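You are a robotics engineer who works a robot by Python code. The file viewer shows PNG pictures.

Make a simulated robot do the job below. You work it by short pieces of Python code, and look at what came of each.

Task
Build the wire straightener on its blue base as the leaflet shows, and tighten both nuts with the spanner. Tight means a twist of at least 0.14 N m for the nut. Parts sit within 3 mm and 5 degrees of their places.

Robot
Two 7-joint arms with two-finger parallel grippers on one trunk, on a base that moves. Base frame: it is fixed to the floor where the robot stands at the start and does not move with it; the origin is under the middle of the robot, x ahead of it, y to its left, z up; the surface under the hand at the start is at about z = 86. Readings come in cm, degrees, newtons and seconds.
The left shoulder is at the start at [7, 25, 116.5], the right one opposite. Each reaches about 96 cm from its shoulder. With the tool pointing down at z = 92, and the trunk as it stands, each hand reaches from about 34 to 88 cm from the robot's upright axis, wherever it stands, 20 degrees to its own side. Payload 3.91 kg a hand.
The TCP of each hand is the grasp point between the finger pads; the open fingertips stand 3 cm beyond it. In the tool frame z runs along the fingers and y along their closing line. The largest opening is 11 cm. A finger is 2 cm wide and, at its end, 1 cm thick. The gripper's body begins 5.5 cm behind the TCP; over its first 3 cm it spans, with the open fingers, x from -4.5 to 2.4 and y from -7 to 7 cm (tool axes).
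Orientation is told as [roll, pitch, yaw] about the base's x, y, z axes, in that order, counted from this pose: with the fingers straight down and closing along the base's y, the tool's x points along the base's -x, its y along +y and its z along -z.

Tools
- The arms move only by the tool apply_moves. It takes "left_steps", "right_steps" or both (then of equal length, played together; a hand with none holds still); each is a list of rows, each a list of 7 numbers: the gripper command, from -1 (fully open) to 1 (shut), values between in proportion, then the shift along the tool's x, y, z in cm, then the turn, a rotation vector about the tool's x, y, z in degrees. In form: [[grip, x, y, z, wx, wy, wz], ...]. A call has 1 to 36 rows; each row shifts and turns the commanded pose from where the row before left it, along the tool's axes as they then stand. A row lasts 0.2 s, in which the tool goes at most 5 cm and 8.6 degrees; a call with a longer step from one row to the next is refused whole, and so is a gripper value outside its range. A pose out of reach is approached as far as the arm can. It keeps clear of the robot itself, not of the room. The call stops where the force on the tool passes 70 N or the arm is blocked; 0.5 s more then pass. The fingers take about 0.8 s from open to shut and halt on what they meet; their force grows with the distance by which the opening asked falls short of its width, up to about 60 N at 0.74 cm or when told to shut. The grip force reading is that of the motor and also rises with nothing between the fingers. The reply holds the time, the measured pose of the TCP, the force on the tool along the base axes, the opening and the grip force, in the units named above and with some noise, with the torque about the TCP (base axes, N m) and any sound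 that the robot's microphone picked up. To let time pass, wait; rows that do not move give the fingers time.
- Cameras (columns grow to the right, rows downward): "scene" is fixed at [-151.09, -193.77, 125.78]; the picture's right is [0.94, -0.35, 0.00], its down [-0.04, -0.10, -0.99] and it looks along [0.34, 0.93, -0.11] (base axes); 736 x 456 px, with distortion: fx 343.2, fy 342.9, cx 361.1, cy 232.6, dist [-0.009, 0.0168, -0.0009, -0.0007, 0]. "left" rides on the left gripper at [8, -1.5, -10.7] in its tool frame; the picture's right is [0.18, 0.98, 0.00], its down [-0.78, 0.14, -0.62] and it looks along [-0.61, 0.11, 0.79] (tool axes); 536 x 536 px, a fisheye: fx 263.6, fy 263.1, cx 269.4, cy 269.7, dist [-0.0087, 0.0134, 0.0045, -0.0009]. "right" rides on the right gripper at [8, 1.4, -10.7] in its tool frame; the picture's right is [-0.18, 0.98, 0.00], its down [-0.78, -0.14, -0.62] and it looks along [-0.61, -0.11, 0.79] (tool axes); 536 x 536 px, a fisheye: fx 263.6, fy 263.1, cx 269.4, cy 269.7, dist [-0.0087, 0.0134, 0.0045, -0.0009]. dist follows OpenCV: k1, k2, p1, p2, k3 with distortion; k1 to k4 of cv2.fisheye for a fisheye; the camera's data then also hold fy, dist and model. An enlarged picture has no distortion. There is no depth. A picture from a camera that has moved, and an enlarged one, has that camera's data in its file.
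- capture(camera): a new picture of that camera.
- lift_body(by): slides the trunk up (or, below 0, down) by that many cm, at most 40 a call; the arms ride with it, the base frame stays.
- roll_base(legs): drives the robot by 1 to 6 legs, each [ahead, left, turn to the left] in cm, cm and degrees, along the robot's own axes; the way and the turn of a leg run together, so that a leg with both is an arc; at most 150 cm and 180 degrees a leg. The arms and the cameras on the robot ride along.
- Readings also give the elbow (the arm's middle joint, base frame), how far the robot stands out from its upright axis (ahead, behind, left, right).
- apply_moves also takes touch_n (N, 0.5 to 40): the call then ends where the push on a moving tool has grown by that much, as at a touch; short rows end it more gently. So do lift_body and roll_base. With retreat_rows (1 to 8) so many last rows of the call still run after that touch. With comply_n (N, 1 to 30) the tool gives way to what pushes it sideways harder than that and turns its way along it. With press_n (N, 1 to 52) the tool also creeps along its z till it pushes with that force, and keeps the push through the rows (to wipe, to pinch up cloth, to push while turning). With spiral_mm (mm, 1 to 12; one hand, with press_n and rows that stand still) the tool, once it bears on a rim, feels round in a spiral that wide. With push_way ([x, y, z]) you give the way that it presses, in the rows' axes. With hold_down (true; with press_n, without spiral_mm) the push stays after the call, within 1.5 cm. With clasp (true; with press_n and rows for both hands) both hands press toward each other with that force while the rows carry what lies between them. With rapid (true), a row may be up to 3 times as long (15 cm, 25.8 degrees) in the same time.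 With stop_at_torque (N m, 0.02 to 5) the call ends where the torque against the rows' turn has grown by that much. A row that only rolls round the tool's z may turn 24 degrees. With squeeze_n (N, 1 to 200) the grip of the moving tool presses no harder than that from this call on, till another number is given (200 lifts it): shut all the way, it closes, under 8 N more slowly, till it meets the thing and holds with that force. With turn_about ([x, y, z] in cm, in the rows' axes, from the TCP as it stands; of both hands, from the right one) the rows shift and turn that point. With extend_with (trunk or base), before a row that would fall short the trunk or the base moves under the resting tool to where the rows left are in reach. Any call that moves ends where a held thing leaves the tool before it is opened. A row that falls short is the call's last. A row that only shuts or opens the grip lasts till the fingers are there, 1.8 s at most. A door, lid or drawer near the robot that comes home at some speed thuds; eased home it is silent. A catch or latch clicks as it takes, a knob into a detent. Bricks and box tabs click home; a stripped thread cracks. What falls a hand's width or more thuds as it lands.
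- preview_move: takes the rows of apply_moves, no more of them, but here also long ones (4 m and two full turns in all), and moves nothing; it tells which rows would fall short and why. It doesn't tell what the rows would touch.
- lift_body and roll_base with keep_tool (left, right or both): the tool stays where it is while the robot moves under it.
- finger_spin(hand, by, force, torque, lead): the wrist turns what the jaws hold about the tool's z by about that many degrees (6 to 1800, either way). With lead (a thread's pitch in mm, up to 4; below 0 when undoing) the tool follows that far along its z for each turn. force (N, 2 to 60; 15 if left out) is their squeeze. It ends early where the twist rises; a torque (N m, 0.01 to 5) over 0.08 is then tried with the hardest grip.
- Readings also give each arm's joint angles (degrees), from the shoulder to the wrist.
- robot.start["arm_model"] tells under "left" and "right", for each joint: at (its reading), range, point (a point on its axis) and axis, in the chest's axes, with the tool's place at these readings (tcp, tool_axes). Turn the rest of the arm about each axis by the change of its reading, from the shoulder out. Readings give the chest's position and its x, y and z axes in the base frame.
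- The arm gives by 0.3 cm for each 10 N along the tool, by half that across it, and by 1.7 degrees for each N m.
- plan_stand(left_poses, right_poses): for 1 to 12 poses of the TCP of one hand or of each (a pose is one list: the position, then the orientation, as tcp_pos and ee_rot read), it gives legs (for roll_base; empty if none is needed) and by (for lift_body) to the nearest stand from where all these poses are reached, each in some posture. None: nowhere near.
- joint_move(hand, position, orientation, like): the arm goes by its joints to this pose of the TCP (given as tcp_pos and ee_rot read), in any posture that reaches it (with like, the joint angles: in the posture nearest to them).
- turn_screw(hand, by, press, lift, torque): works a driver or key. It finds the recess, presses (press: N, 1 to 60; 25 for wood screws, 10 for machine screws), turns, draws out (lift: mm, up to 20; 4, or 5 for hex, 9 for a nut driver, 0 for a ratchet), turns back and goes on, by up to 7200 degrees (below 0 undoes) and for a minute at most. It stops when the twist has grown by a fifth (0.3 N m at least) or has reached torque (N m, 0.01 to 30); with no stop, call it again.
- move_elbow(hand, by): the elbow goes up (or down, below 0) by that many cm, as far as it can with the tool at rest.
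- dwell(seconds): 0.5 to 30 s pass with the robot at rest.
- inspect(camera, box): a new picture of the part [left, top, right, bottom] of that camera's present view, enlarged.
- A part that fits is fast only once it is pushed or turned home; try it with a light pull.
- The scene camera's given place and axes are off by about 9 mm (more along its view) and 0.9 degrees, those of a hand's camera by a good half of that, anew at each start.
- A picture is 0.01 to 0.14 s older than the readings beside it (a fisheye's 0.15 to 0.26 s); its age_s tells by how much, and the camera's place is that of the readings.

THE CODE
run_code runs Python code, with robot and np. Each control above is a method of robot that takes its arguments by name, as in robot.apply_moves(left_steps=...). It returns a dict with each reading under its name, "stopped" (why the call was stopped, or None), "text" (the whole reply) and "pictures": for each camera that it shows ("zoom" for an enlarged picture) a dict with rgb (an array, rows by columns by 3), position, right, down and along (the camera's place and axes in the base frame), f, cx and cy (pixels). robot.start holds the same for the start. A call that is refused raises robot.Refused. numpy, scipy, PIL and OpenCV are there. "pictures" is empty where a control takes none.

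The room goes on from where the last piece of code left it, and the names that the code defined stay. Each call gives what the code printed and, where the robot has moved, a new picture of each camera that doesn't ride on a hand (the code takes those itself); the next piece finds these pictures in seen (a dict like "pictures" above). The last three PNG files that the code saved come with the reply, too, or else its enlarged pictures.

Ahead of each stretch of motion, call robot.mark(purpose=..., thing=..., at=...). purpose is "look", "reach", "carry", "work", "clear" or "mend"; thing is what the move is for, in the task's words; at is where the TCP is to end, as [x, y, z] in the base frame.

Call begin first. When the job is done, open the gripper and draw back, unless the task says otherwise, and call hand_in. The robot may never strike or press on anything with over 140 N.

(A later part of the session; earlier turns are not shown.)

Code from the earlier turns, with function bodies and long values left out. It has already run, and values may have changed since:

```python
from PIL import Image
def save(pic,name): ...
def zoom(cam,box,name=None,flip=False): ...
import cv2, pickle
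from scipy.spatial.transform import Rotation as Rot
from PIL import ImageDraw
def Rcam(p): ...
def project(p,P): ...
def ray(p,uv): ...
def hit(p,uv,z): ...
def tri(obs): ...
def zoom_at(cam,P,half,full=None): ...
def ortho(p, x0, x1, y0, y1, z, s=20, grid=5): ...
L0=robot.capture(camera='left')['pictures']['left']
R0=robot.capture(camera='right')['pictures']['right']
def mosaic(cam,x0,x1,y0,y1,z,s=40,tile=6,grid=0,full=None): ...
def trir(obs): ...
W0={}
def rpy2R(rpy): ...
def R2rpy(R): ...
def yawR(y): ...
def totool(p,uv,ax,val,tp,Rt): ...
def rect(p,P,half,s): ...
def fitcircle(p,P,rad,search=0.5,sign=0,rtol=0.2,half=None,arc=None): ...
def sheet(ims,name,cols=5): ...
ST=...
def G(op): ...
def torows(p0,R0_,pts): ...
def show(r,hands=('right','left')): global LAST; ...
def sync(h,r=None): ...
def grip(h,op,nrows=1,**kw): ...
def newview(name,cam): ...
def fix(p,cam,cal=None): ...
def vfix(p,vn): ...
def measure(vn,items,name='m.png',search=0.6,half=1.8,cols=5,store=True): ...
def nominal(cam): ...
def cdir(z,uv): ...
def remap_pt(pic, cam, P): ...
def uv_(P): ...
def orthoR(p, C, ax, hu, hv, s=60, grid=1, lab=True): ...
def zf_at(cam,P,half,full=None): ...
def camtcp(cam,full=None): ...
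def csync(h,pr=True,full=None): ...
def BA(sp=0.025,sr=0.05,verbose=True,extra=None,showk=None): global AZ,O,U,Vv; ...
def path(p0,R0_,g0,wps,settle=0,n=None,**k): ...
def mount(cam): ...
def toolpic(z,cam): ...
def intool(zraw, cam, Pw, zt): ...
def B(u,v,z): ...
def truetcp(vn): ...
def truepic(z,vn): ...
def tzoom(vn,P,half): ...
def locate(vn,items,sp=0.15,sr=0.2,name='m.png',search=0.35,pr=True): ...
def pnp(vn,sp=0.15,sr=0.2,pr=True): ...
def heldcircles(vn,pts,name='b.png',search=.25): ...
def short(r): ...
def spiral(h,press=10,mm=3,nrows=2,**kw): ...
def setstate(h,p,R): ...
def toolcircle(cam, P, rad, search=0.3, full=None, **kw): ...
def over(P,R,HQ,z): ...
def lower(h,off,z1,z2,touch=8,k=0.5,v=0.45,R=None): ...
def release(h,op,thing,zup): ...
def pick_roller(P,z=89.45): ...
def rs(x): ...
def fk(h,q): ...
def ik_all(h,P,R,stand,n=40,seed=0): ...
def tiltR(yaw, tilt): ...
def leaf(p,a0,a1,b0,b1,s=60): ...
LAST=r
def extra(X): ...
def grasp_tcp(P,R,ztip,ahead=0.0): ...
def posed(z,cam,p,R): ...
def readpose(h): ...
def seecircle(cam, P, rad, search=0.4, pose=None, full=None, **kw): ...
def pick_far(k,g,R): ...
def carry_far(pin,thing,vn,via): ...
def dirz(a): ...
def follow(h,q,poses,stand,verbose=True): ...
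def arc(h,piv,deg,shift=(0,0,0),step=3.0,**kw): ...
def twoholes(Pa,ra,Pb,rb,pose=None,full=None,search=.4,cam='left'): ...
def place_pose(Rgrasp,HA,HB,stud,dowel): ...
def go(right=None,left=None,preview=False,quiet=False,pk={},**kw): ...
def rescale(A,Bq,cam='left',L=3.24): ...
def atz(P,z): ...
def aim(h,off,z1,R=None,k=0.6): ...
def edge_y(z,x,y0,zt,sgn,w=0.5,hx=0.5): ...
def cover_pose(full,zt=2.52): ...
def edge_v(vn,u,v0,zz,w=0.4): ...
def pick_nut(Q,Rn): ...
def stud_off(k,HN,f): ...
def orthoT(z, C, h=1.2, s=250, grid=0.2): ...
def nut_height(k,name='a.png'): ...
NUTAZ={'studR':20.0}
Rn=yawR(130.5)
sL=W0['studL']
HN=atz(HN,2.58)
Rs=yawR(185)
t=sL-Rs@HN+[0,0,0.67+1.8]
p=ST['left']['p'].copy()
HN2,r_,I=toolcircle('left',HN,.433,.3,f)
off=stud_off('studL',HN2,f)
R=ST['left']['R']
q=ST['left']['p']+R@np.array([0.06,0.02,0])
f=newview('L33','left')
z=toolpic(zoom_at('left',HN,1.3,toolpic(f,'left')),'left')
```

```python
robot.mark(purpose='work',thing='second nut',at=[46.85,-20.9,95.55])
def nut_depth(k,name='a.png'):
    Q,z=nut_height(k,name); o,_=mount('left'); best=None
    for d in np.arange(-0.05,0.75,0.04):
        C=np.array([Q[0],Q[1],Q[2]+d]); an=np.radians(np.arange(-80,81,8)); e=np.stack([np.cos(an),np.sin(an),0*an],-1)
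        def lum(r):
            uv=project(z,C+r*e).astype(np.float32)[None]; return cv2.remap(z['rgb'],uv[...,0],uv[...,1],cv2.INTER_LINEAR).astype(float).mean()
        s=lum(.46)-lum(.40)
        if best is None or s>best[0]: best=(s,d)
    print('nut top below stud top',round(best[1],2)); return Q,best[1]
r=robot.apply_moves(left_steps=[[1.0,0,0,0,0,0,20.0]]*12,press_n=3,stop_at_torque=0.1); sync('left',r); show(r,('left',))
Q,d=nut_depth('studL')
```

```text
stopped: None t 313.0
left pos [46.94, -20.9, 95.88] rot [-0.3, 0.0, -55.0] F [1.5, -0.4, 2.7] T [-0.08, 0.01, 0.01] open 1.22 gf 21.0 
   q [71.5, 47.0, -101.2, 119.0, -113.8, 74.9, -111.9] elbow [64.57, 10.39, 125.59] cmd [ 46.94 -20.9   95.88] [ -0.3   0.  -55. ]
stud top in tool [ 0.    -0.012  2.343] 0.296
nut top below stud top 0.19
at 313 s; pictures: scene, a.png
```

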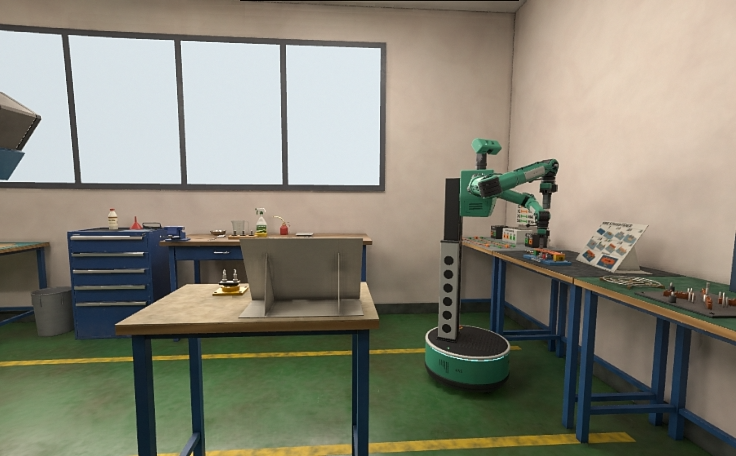

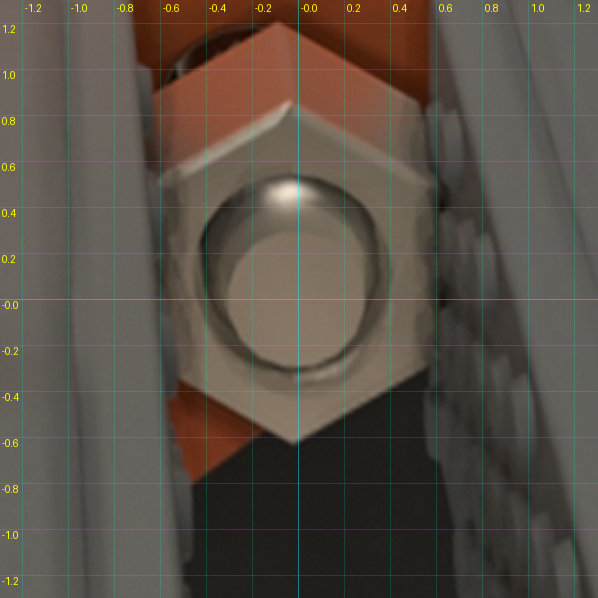

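```python
def stroke(deg=240,dz0=0.0):
    op=G(2.3); nb_=int(np.ceil(deg/24)); nt=int(np.ceil(deg/20))
    rows=[[op,0,0,0,0,0,0]]+[[op,0,0,dz0/nb_,0,0,-deg/nb_]]*nb_+[[op,0,0,0,0,0,0]]
    r=robot.apply_moves(left_steps=rows)
    if r['stopped']: show(r,('left',)); return r
    rows=[[1.0,0,0,0,0,0,0]]+[[1.0,0,0,0.125*deg/360/nt,0,0,deg/nt]]*nt
    r=robot.apply_moves(left_steps=rows,squeeze_n=12,stop_at_torque=0.1); sync('left',r); ST['left']['g']=1.0; show(r,('left',)); return r
for i in range(2):
    r=stroke(240,-0.05 if i==0 else 0); Q,d=nut_depth('studL','s%d.png'%i)
    if r['stopped'] or np.hypot(*Q[:2])>0.2: break
```

```text
stopped: None t 320.0
left pos [46.86, -20.92, 95.8] rot [-0.3, -0.1, -55.0] F [2.3, 0.8, -0.1] T [0.08, -0.06, -0.01] open 1.24 gf 8.1 
   q [70.7, 46.9, -100.6, 118.8, -114.3, 75.0, -111.9] elbow [64.48, 10.26, 125.14] cmd [ 46.86 -20.92  95.8 ] [ -0.3  -0.1 -55. ]
stud top in tool [-0.032 -0.006  2.262] 0.296
nut top below stud top 0.31
stopped: None t 326.3
left pos [46.78, -21.08, 95.69] rot [-0.2, -0.3, -54.8] F [3.2, -1.1, 0.1] T [-0.01, -0.05, -0.01] open 1.25 gf 11.6 
   q [71.0, 46.8, -101.0, 118.8, -114.6, 74.9, -111.7] elbow [64.7, 10.23, 124.95] cmd [ 46.78 -21.08  95.69] [ -0.2  -0.3 -54.8]
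stud top in tool [ 0.093 -0.007  2.151] 0.296
nut top below stud top 0.39
at 326 s; pictures: scene, s0.png, s1.png
```

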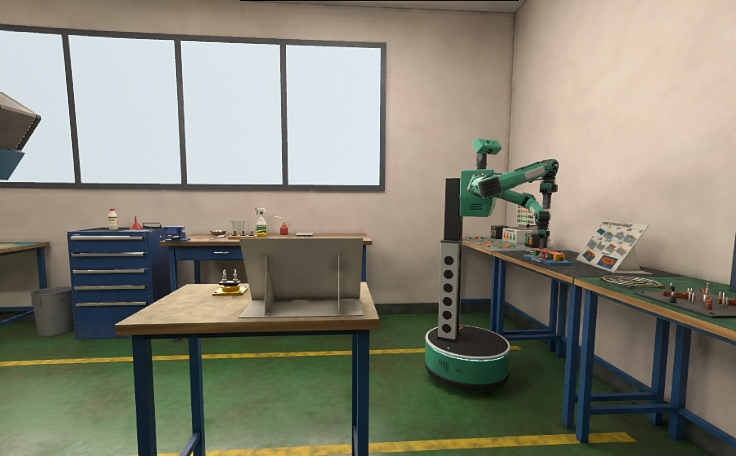

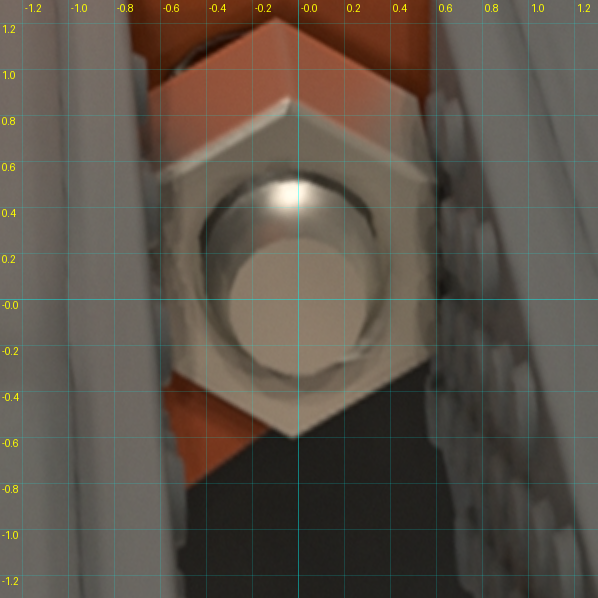

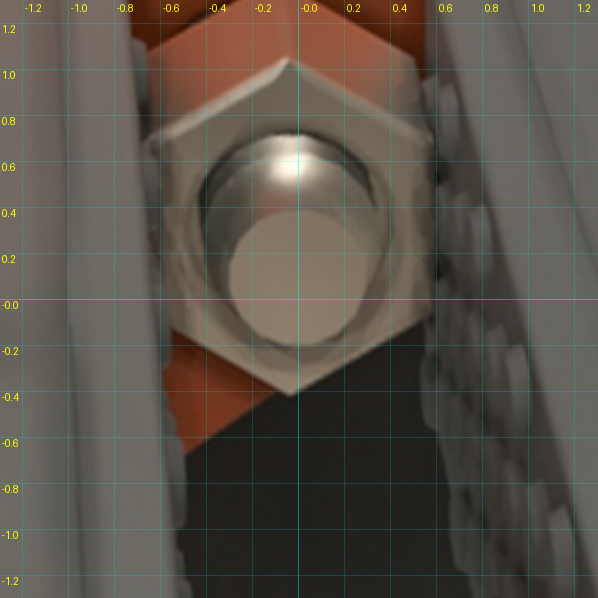

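```python
def stroke(deg=240,shift=(0,0,0)):
    op=G(2.3); nb_=int(np.ceil(deg/24)); nt=int(np.ceil(deg/20)); d=readpose('left')[1].T@np.array(shift,float)
    rows=[[op,0,0,0,0,0,0],[op,float(d[0]),float(d[1]),float(d[2]),0,0,-8.0]]+[[op,0,0,0,0,0,-(deg-8)/nb_]]*nb_+[[op,0,0,0,0,0,0]]
    r=robot.apply_moves(left_steps=rows)
    if r['stopped']: show(r,('left',)); return r
    rows=[[1.0,0,0,0,0,0,0]]+[[1.0,0,0,0.125*deg/360/nt,0,0,deg/nt]]*nt
    r=robot.apply_moves(left_steps=rows,squeeze_n=12,stop_at_torque=0.1); sync('left',r); ST['left']['g']=1.0; show(r,('left',)); return r
for i in range(2):
    p,R=readpose('left'); sh=R@np.array([Q[0],Q[1],0])*0.8-0.015*np.array(LAST['left_wrist_force'])*[-1,-1,0]; sh[2]=0; print('shift',sh.round(3))
    r=stroke(240,sh); Q,d=nut_depth('studL','s%d.png'%i)
    if r['stopped'] or np.hypot(*Q[:2])>0.2: break
```

```text
shift [0.001 0.042 0.   ]
stopped: None t 333.5
left pos [46.95, -21.0, 95.51] rot [-0.2, 0.0, -55.1] F [3.2, -1.3, 0.3] T [-0.02, -0.14, 0.0] open 1.25 gf 15.9 
   q [71.3, 46.8, -101.5, 118.8, -114.2, 74.7, -111.9] elbow [64.43, 10.13, 125.13] cmd [ 46.95 -21.    95.51] [ -0.2   0.  -55.1]
stud top in tool [ 0.055 -0.015  1.973] 0.294
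nut top below stud top 0.47
shift [0.013 0.01  0.   ]
stopped: None t 340.6
left pos [46.74, -20.85, 95.52] rot [-0.5, -0.4, -55.1] F [0.3, -4.4, 1.4] T [-0.09, -0.05, 0.05] open 1.28 gf 7.6 
   q [71.0, 47.2, -101.4, 118.8, -114.7, 74.0, -112.1] elbow [64.5, 10.54, 125.12] cmd [ 46.74 -20.85  95.52] [ -0.5  -0.4 -55.1]
stud top in tool [-0.069 -0.012  1.982] 0.297
nut top below stud top 0.55
at 341 s; pictures: scene, s0.png, s1.png
```

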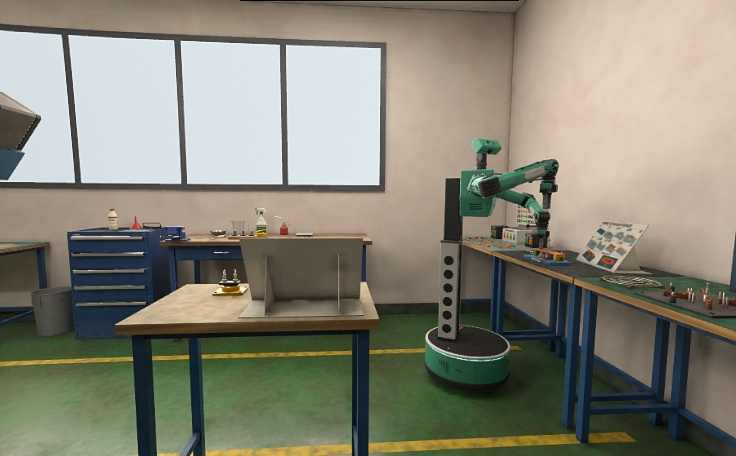

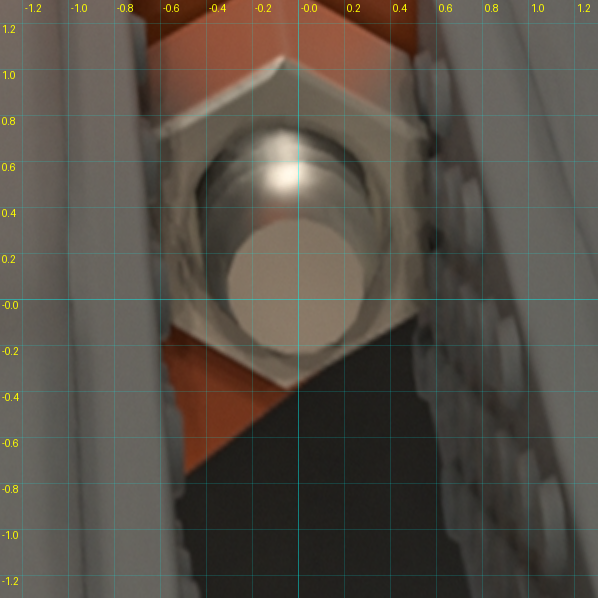

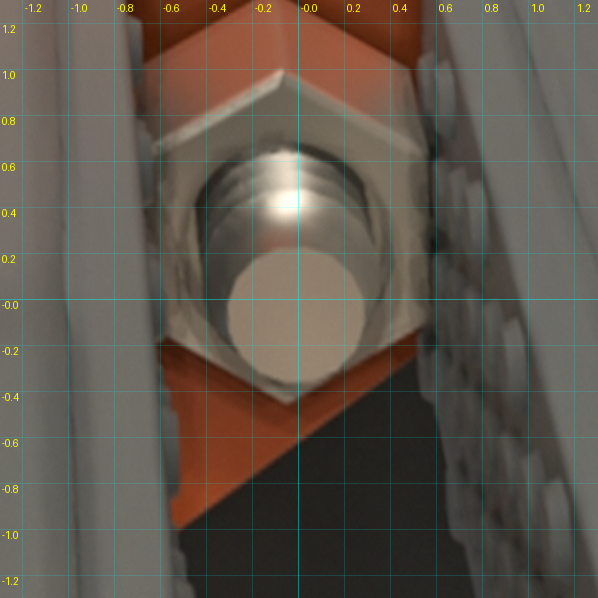

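```python
r=robot.finger_spin(hand='left',by=480,force=10,torque=0.05,lead=1.25); sync('left',r); ST['left']['g']=G(r['left_opening']); show(r,('left',)); short(r)
Q,d=nut_depth('studL'); zoom('scene',[528,238,572,266],'c.png')
f=newview('L34','left'); save(f,'b.png')
```

```text
stopped: the twist at the wrist rose to the torque asked for t 369.3
left pos [46.78, -20.87, 95.53] rot [-0.3, 0.4, 0.4] F [0.0, -0.4, 0.3] T [0.0, 0.01, -0.02] open 2.19 gf 0.0 
   q [59.1, 47.5, -87.0, 118.5, -117.9, 82.1, -60.7] elbow [63.11, 12.49, 120.33] cmd [ 46.78 -20.87  95.53] [-0.3  0.4  0.4]
fingers rolled: 215.0 | strokes: 5 | stopped: the twist at the wrist rose to the torque asked for
stud top in tool [-3.300e-02 -1.000e-03  1.992e+00] 0.299
nut top below stud top 0.63
at 369 s; pictures: scene, a.png, c.png, b.png
```

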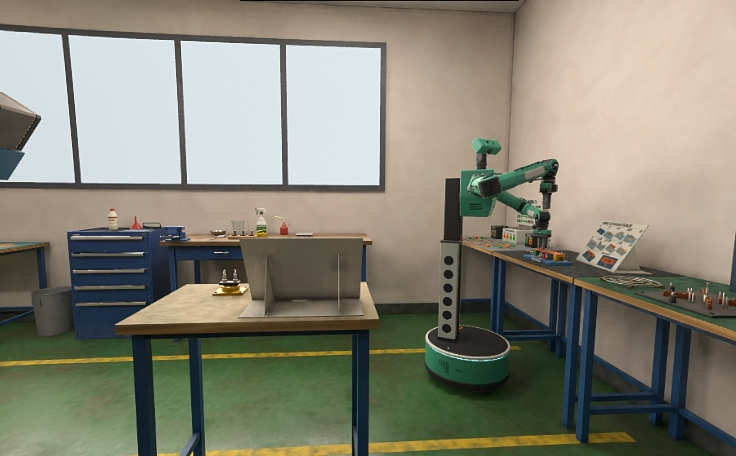

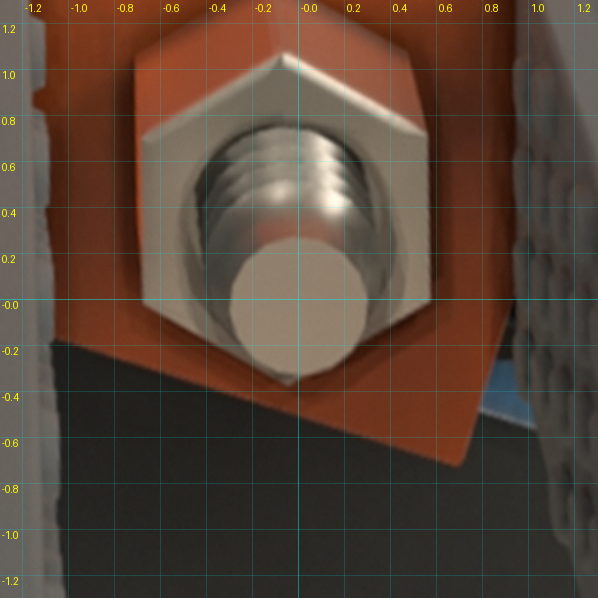

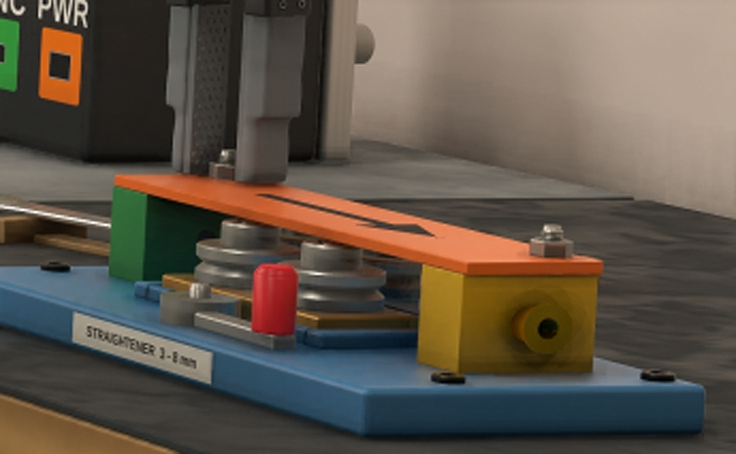

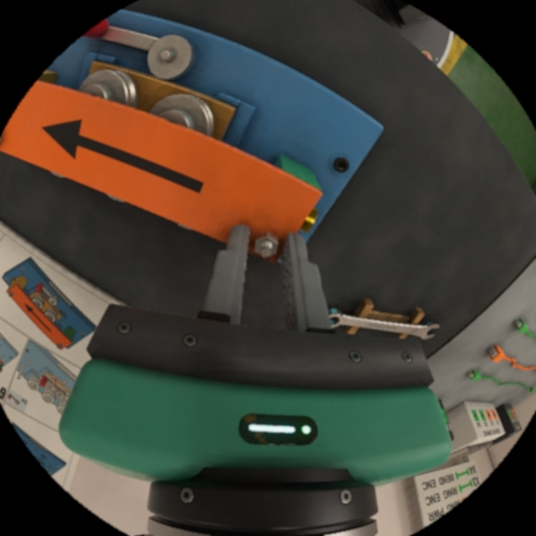

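```python
NUTAZ['studL']=1.2
for nm,a,b in [('jaw tip1',(162,454),(125,441)),('jaw tip2',(170,496),(134,479)),('sup1',(282,419),(260,408)),('sup2',(477,429),(460,421)),('txt',(396,479),(365,469))]:
    X,e=trir([remap_pt(L0,'left',[78-a[1]/25,11-a[0]/25,88]),remap_pt(R0,'right',[78-b[1]/25,11-b[0]/25,88])]); W0[nm]=X; print(nm,X.round(2),round(e,2))
print(W0['ring'],LAST['chest position'])
gs=np.array([58.65,-4.0,90.0]); stand=(2.9,-1.6,-46.6,134.4)
for y in(-93,):
    s=ik_all('left',gs,yawR(y),stand,60); [print('   ',round(a),q.tolist(),e.tolist()) for a,q,e in s if q[4]<0]
p=ST['left']['p'].copy()
wl=[(p+[0,0,4],ST['left']['R'],G(2.4)),(gs+[-2,-3,9],yawR(-70),G(2.8)),(gs+[0,0,5],yawR(-93),G(2.8))]
go(left=wl+[(gs,yawR(-93))],preview=True)
```

```text
jaw tip1 [59.63  4.83 87.37] 0.03
jaw tip2 [58.05  4.51 87.3 ] 0.06
sup1 [6.128e+01 3.000e-02 8.690e+01] 0.02
sup2 [60.86 -7.96 86.89] 0.01
txt [58.62 -4.66 87.37] 0.02
[ 58.18902091 -11.47284193  87.64134142] [2.82, -1.56, 134.71]
    0 [90.0, -23.0, 135.0, 116.0, -66.0, -51.0, -148.0] [41.0, -26.0, 133.0]
    0 [99.0, 63.0, -147.0, 116.0, -112.0, 45.0, -166.0] [64.0, 21.0, 136.0]
    0 [99.0, -12.0, 147.0, 116.0, -69.0, -37.0, -156.0] [47.0, -23.0, 139.0]
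    0 [-4.0, 14.0, 12.0, 116.0, -164.0, 114.0, 129.0] [32.0, 18.0, 96.0]
17 rows; every row is in reach
at 369 s; pictures: scene
```

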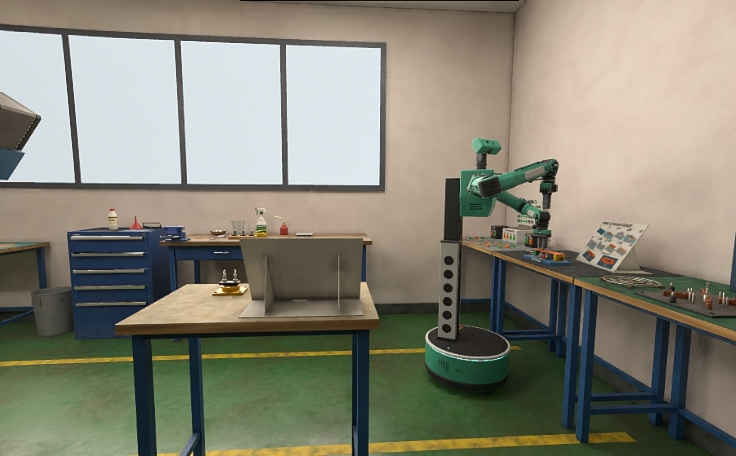

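```python
gs=np.array([58.7,-3.2,89.75]); Rsp=yawR(-93)
wl=[(p+[0,0,4],ST['left']['R'],G(2.4)),(gs+[-2,-3,9],yawR(-70),G(2.8)),(gs+[0,0,4.5],Rsp,G(2.8))]
robot.mark(purpose='reach',thing='spanner',at=[float(x) for x in gs])
go(left=wl,pk=dict(v=3.5,w=8,blend=2,ease=2,settle=2))
f=newview('L35','left'); save(f,'a.png')
p,R=readpose('left')
def rz(P,half,pose,f): return posed(zoom_at('left',P,half,posed(f,'left',*pose)),'left',*pose)
z1=rz([59,3.3,87.4],2.4,(p,R),f); orthoR(z1,[59,3.3,87.42],[0,1,0],2.5,2.5,160,0.5).save('b.png')
z2=rz([58.7,-3.5,87.4],6,(p,R),f); orthoR(z2,[58.7,-3.5,87.37],[0,1,0],6.5,3,90,0.5).save('c.png')
```

```text
stopped: None t 374.1
left pos [58.82, -2.98, 94.26] rot [-0.1, -0.2, -92.8] F [0.9, 0.5, -0.2] T [-0.02, 0.02, -0.01] open 2.75 gf 0.2 
   q [96.3, 72.5, -136.1, 120.5, -111.4, 54.8, -172.1] elbow [62.53, 27.06, 135.1] cmd [58.7  -3.2  94.25] [  0.   0. -93.]
at 374 s; pictures: scene, a.png, b.png, c.png
```

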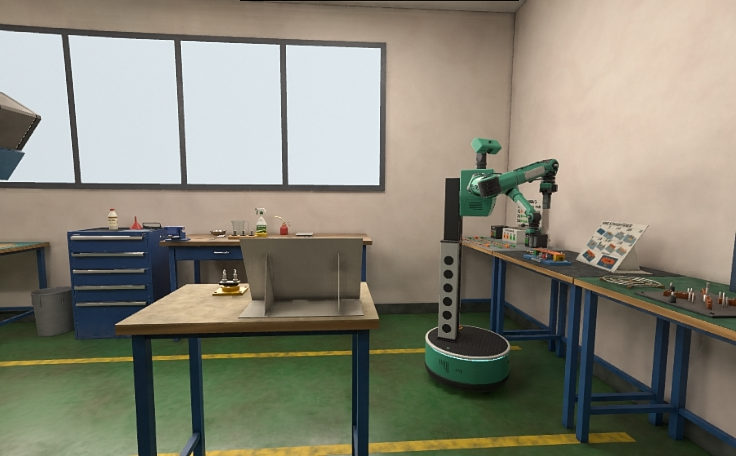

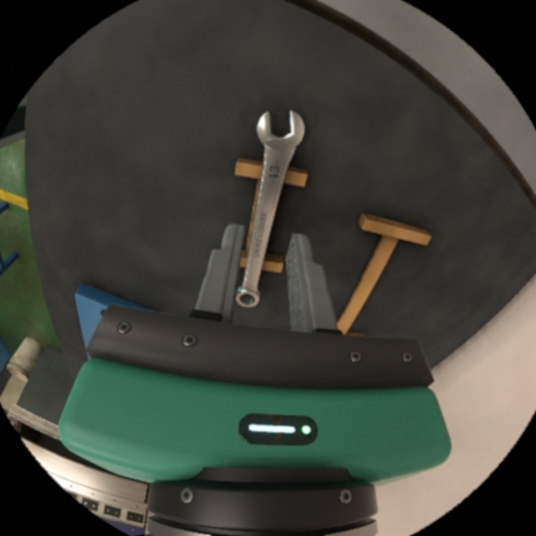

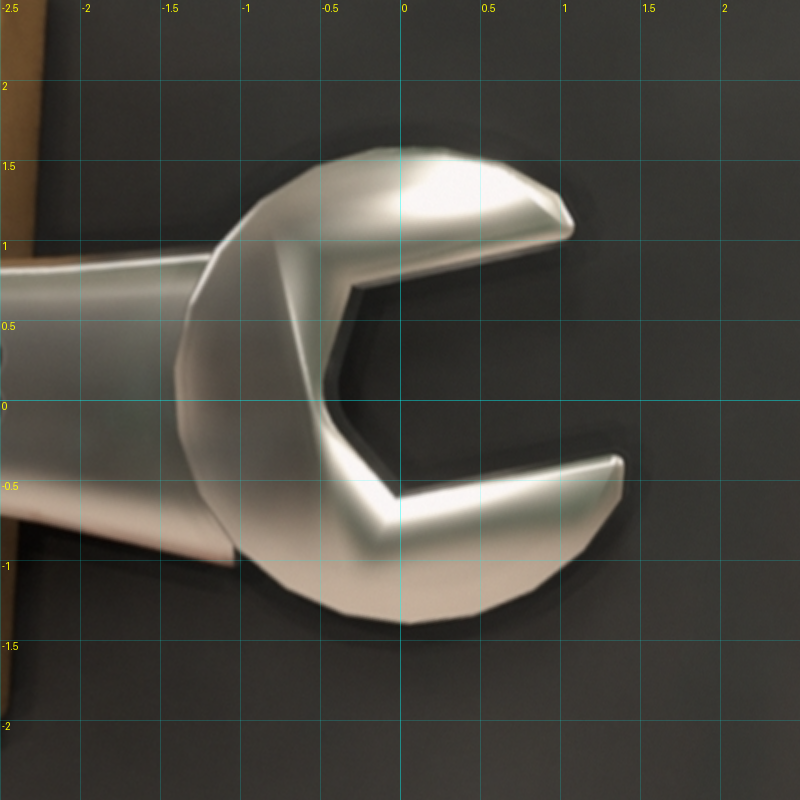

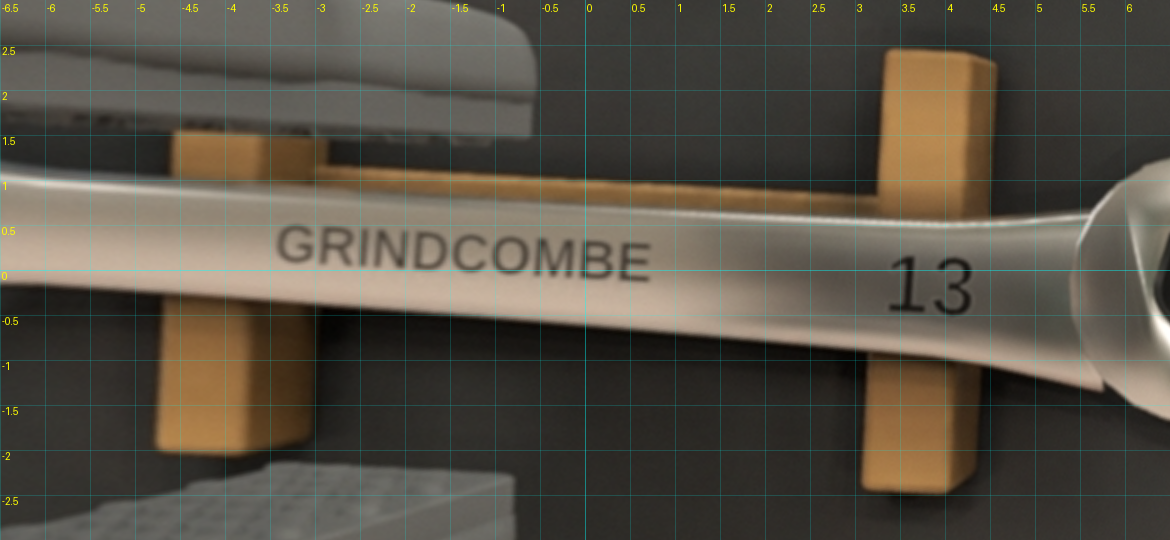

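```python
trk=p-ST['left']['p']; gs=np.array([58.67,-3.2,89.72])-0.4*trk; Rsp=yawR(-93.5)
go(left=[(gs,Rsp,G(2.4))],pk=dict(v=1.6,settle=2))
f=newview('L36','left'); save(f,'a.png')
def toolview(C,hx,hy,s,f,grid=0.5):
    C=np.array(C,float); z=toolpic(zoom_at('left',C,max(hx,hy),toolpic(f,'left')),'left')
    a=hx-(np.arange(int(2*hx*s))+.5)/s; b=-hy+(np.arange(int(2*hy*s))+.5)/s
    P=np.stack(np.broadcast_arrays(C[0]+a[:,None],C[1]+b[None,:],C[2]),-1); uv=project(z,P).astype(np.float32)
    im=Image.fromarray(cv2.remap(z['rgb'],uv[...,0],uv[...,1],cv2.INTER_CUBIC)); d=ImageDraw.Draw(im,'RGBA')
    if grid:
        for y in np.arange(np.ceil((C[1]-hy)/grid)*grid,C[1]+hy,grid): u=(y-C[1]+hy)*s; d.line([(u,0),(u,im.size[1])],fill=(0,255,255,50)); d.text((u+2,2),'%.1f'%y,fill=(255,255,0))
        for x in np.arange(np.ceil((C[0]-hx)/grid)*grid,C[0]+hx,grid): v=(C[0]+hx-x)*s; d.line([(0,v),(im.size[0],v)],fill=(0,255,255,50)); d.text((2,v),'%.1f'%x,fill=(255,255,0))
    return im,z
toolview([3.5,0,2.35],5.5,2.5,80,f)[0].save('b.png')
```

```text
stopped: None t 376.1
left pos [58.87, -3.26, 89.65] rot [0.0, -0.1, -93.3] F [1.0, 1.1, 0.1] T [-0.02, -0.01, -0.01] open 2.37 gf 0.0 
   q [83.3, 70.3, -127.7, 116.1, -115.6, 52.5, -171.2] elbow [62.51, 25.67, 131.66] cmd [58.62 -3.29 89.72] [  0.    0.  -93.5]
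at 376 s; pictures: scene, a.png, b.png
```

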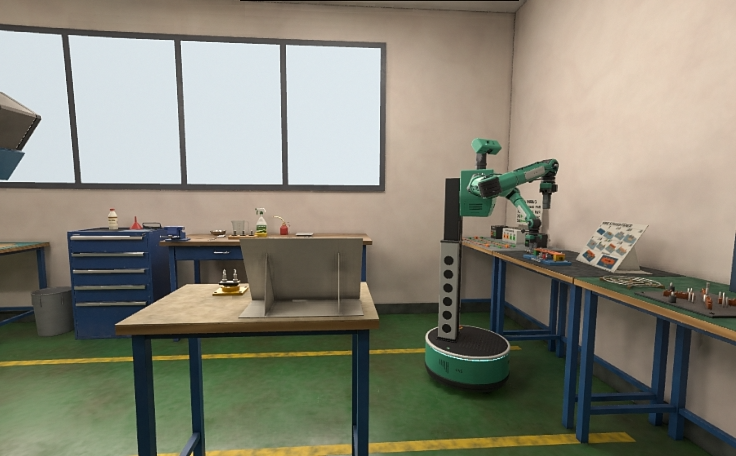

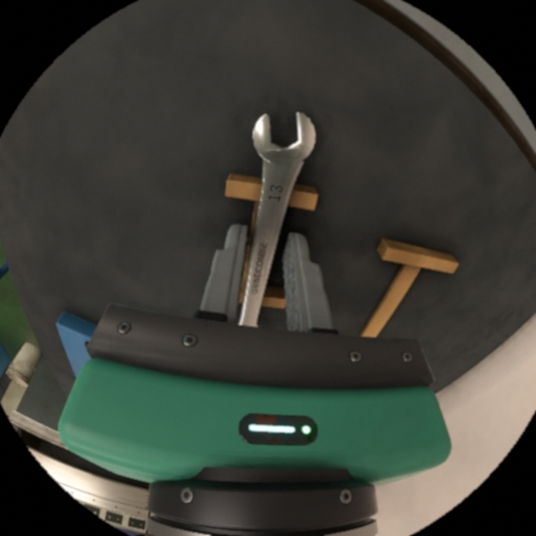

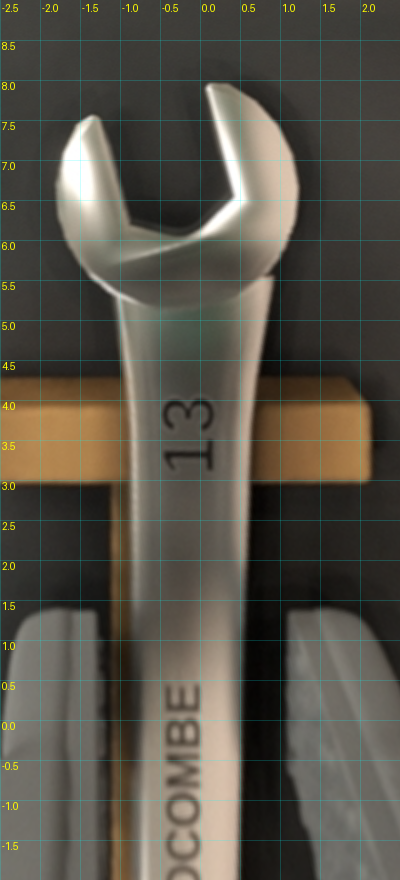

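```python
zoom('scene',[520,238,545,254],'a.png')
zoom('left',[215,165,330,320],'b.png')
zoom('left',[350,230,470,345],'c.png')
```

```text
at 376 s; pictures: a.png, b.png, c.png
```

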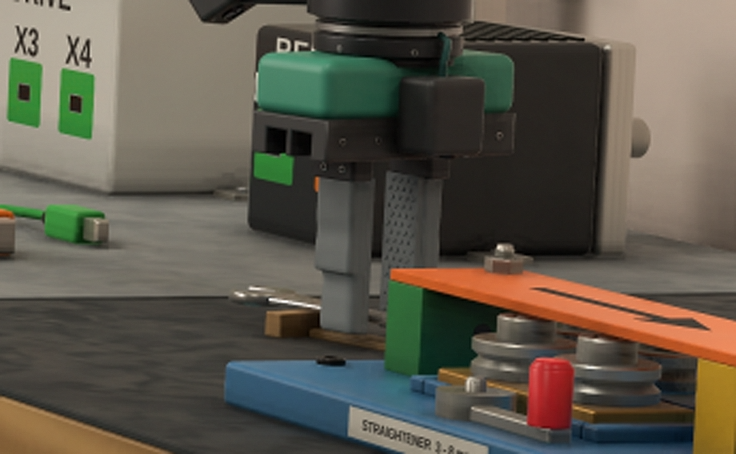

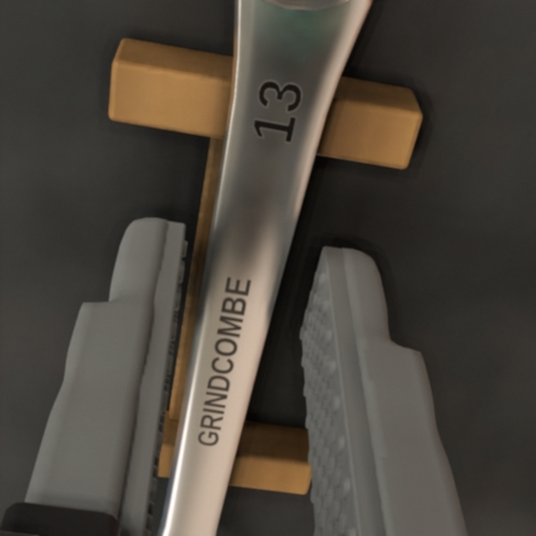

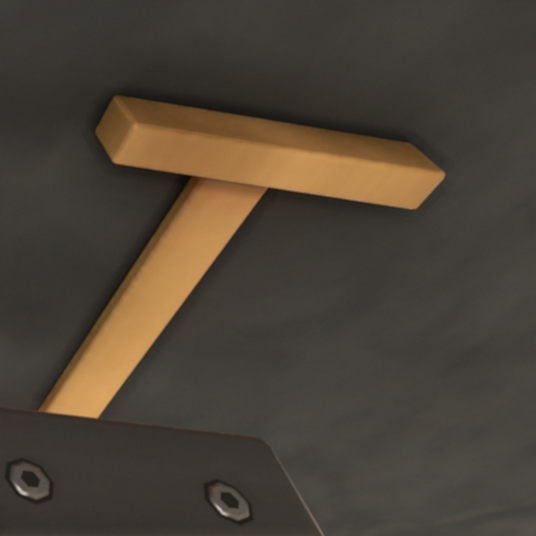

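```python
grip('left',None,squeeze_n=60)
SP_PICK=dict(read=readpose('left'),cmd=(ST['left']['p'].copy(),ST['left']['R'].copy()))
f=newview('L37','left'); im,zj=toolview([6.8,0,2.25],2,2,200,f); im.save('b.png'); save(f,'a.png')
```

```text
stopped: None t 376.7
left pos [58.84, -3.29, 89.66] rot [0.0, -0.1, -93.3] F [-0.5, -0.3, -0.1] T [-0.02, -0.01, -0.01] open 1.25 gf 59.8 
   q [83.3, 70.2, -127.7, 116.1, -115.5, 52.6, -171.2] elbow [62.51, 25.67, 131.66] cmd [58.62 -3.29 89.72] [  0.    0.  -93.5]
at 377 s; pictures: scene, b.png, a.png
```

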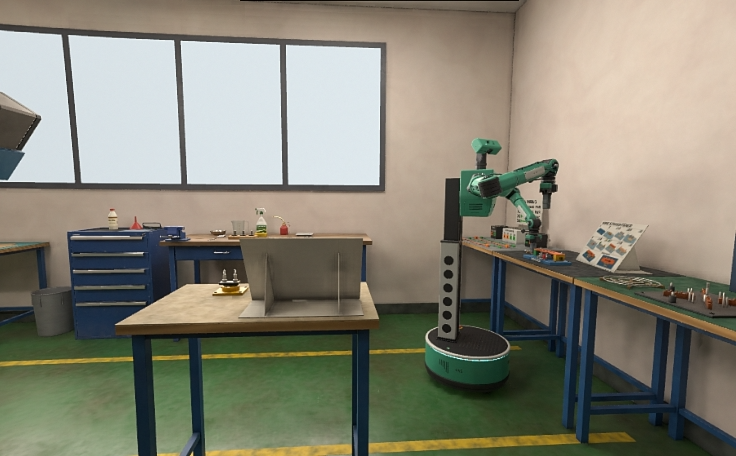

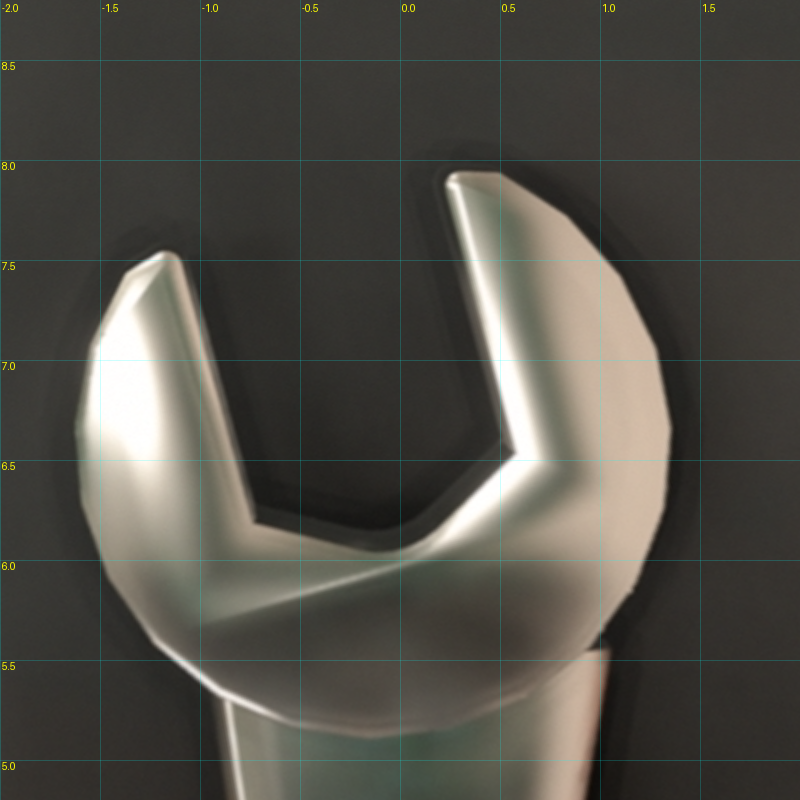

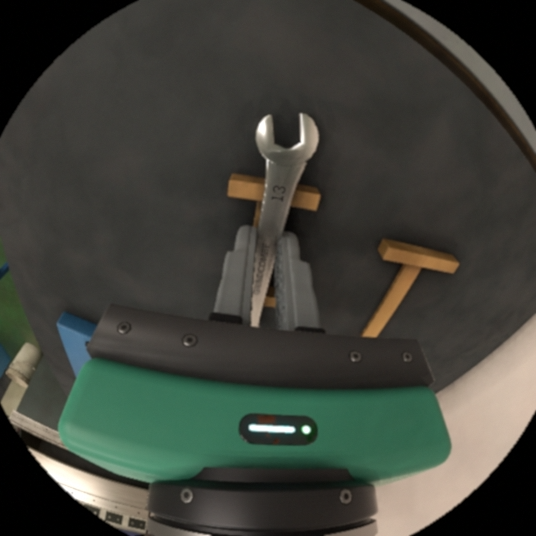

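```python
JD=np.array([np.cos(np.radians(15)),-np.sin(np.radians(15)),0]); JC=np.array([6.3625,-0.0725,2.25])+0.5*JD
def span_pose(k,psi,back,z):
    R=yawR(psi); P=W0[k]-R@(JC+back*JD); P[2]=z; return P,R
P,Rw=span_pose('studL',NUTAZ['studL']-15,1.9,95.5); p=ST['left']['p'].copy(); print(P)
wl=[(p+[0,0,6],yawR(-90)),(P+[0.5,2,3.5],yawR(-25)),(P+[0,0,2],Rw),(P,Rw)]
go(left=wl,preview=True)
robot.mark(purpose='carry',thing='spanner to the left nut',at=[float(x) for x in P])
go(left=wl,pk=dict(v=2.8,w=7,blend=1.5,ease=2,settle=2))
f=newview('L38','left'); save(f,'a.png')
toolview([7.8,-0.3,2.4],2.5,2,170,f)[0].save('b.png'); zoom('scene',[528,238,552,254],'c.png')
```

```text
[ 55.45929314 -22.26852213  95.5       ]
15 rows; every row is in reach
stopped: None t 380.7
left pos [55.77, -22.25, 95.56] rot [0.0, 0.1, -13.8] F [-0.3, 0.5, -0.7] T [0.03, 0.02, 0.02] open 1.25 gf 60.4 
   q [82.4, 47.6, -112.2, 107.4, -104.4, 65.3, -83.2] elbow [65.43, 9.96, 130.33] cmd [ 55.46 -22.27  95.5 ] [  0.    0.  -13.8]
at 381 s; pictures: scene, a.png, b.png, c.png
```

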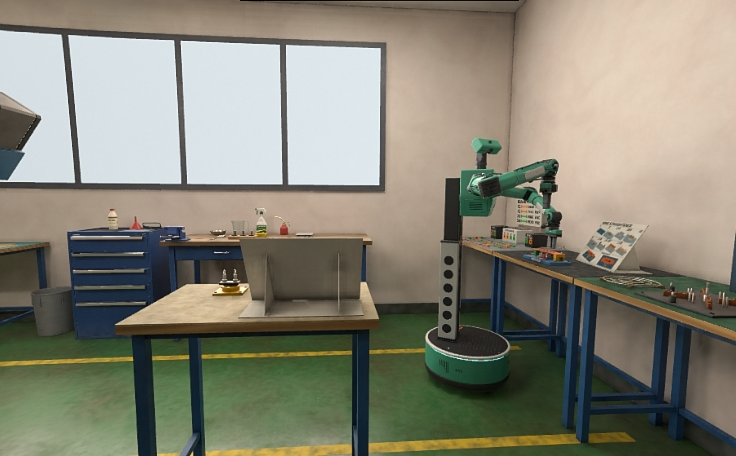

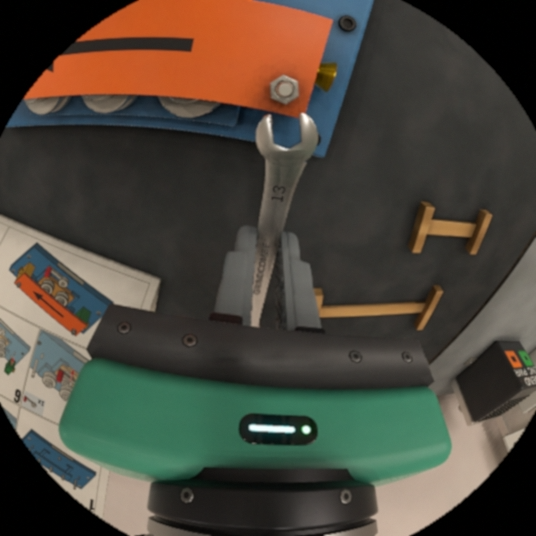

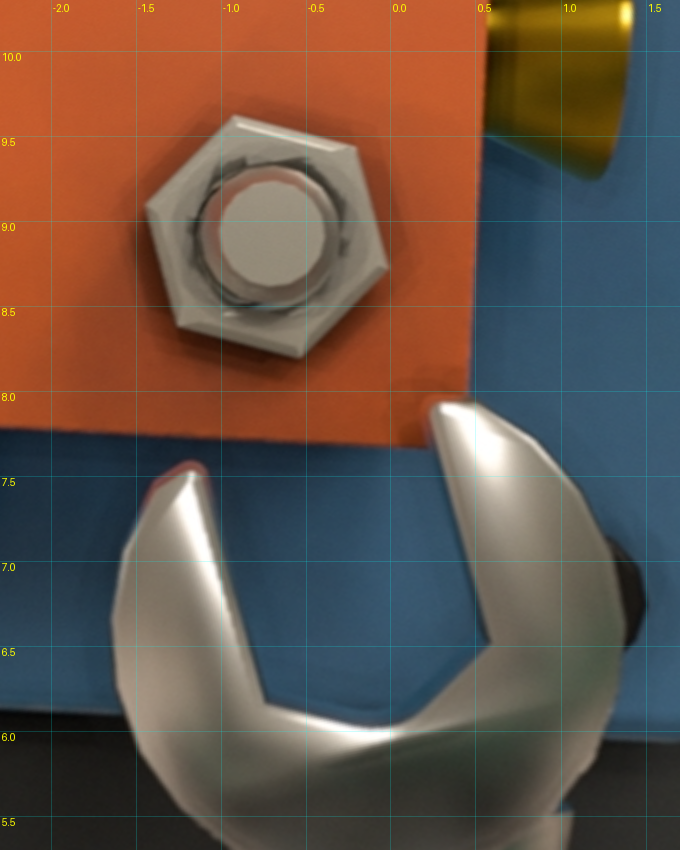

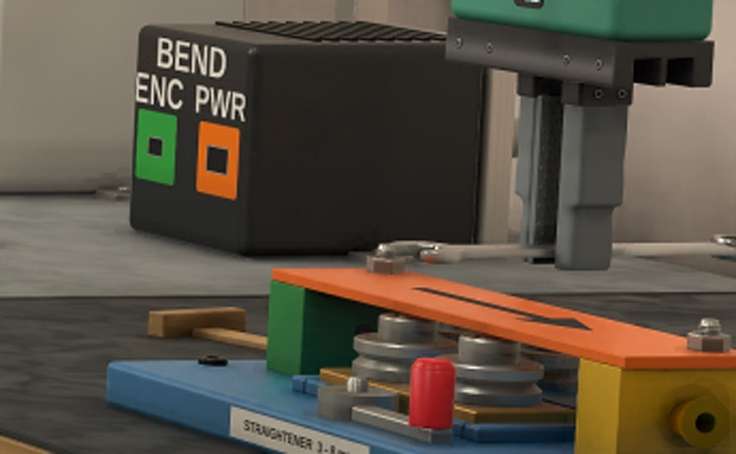

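```python
robot.mark(purpose='work',thing='left nut with the spanner',at=[53.6,-22.3,95.25])
def slide(dist,dz=0,lat=0,dyaw=0,touch=6):
    p=ST['left']['p'].copy(); R=ST['left']['R']; j=R@JD; l=R@np.array([-JD[1],JD[0],0])
    Rn=Rot.from_euler('z',dyaw,degrees=True).as_matrix()@R; c=p+R@JC+lat*l+[0,0,dz]
    w=[(c+min(0.3,dist/2)*j-Rn@JC,Rn),(c+dist*j-Rn@JC,Rn)]
    return go(left=w,pk=dict(v=0.25,blend=0.1,ease=0,settle=1),touch_n=touch)
r=slide(1.9,dz=-0.25,lat=0.03,dyaw=0.2)
f=newview('L39','left')
toolview([7.2,-0.3,2.3],2,2,200,f)[0].save('b.png'); zoom('scene',[534,241,548,251],'c.png')
```

```text
stopped: None t 383.0
left pos [53.73, -22.22, 95.25] rot [0.0, 0.1, -13.8] F [0.2, -0.1, -0.1] T [0.0, 0.01, 0.01] open 1.25 gf 59.9 
   q [81.6, 46.7, -112.2, 109.5, -106.1, 65.5, -79.8] elbow [65.37, 9.19, 130.42] cmd [ 53.56 -22.25  95.25] [  0.    0.  -13.6]
at 383 s; pictures: scene, b.png, c.png
```

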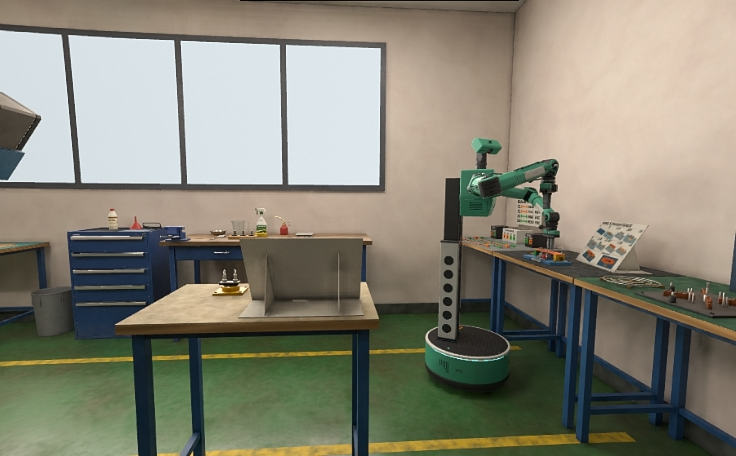

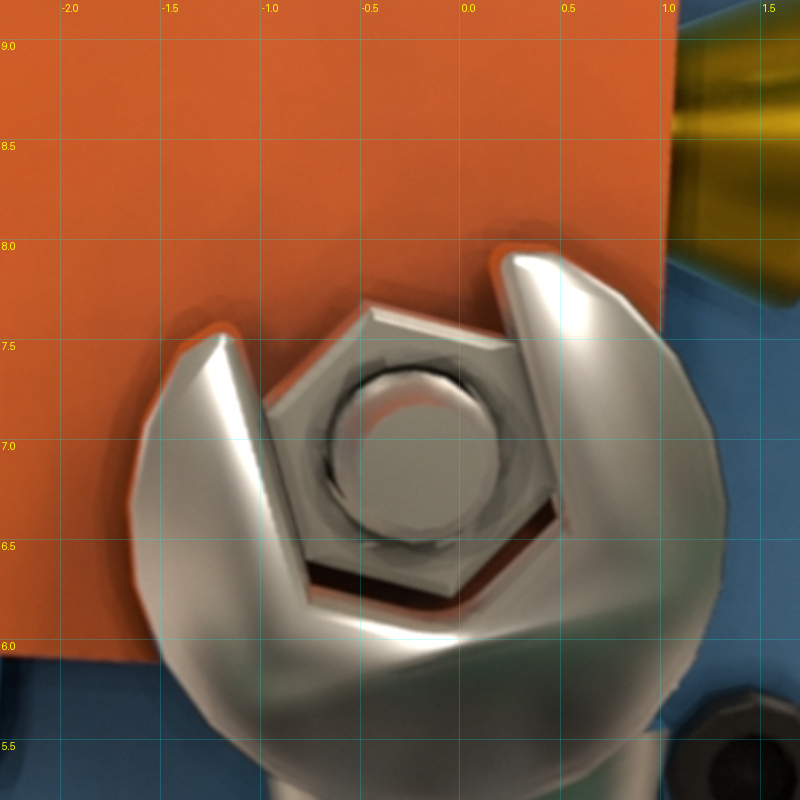

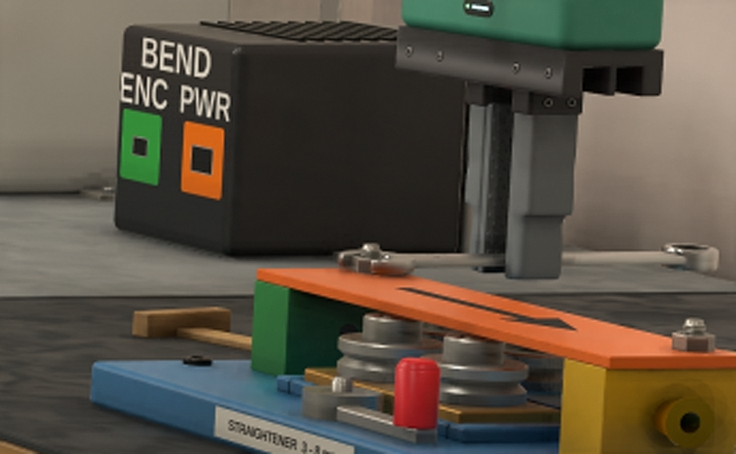

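```python
NC=np.array([6.92,-0.22,2.3])
def wrench(n=3,sec=0.5):
    Fs=[];Ts=[]
    for i in range(n):
        r=robot.dwell(seconds=sec); globals()['LAST']=r; Fs.append(r['left_wrist_force']); Ts.append(r['left_ft_torque'])
    return np.array(Fs),np.array(Ts),r
Fs,Ts,r=wrench(3,0.6); print(Fs,Ts); print([l for l in r['text'].split('\n') if 'left' in l and('force' in l or 'torque' in l)]); print([k for k in r if 'left' in k])
```

```text
[[ 0.8 -0.5 -0.8]
 [ 1.5  0.6 -0.6]
 [ 0.4  0.9 -0.8]] [[ 0.01  0.01  0.  ]
 [-0.02 -0.01  0.02]
 [-0.01  0.01  0.  ]]
['left_wrist_force: [0.4, 0.9, -0.8]', 'left_mean force: [-0.09, -0.15, -0.58]', 'left_ft_torque: [-0.01, 0.01, 0.0]', 'left_grasp_force: 60.2']
['left_tcp_pos', 'left_ee_rot', 'left_wrist_force', 'left_mean force', 'left_ft_torque', 'left_opening', 'left_grasp_force', 'left_joint angles', 'left_elbow', 'trunk travel left (down, up)']
at 385 s; pictures: scene
```

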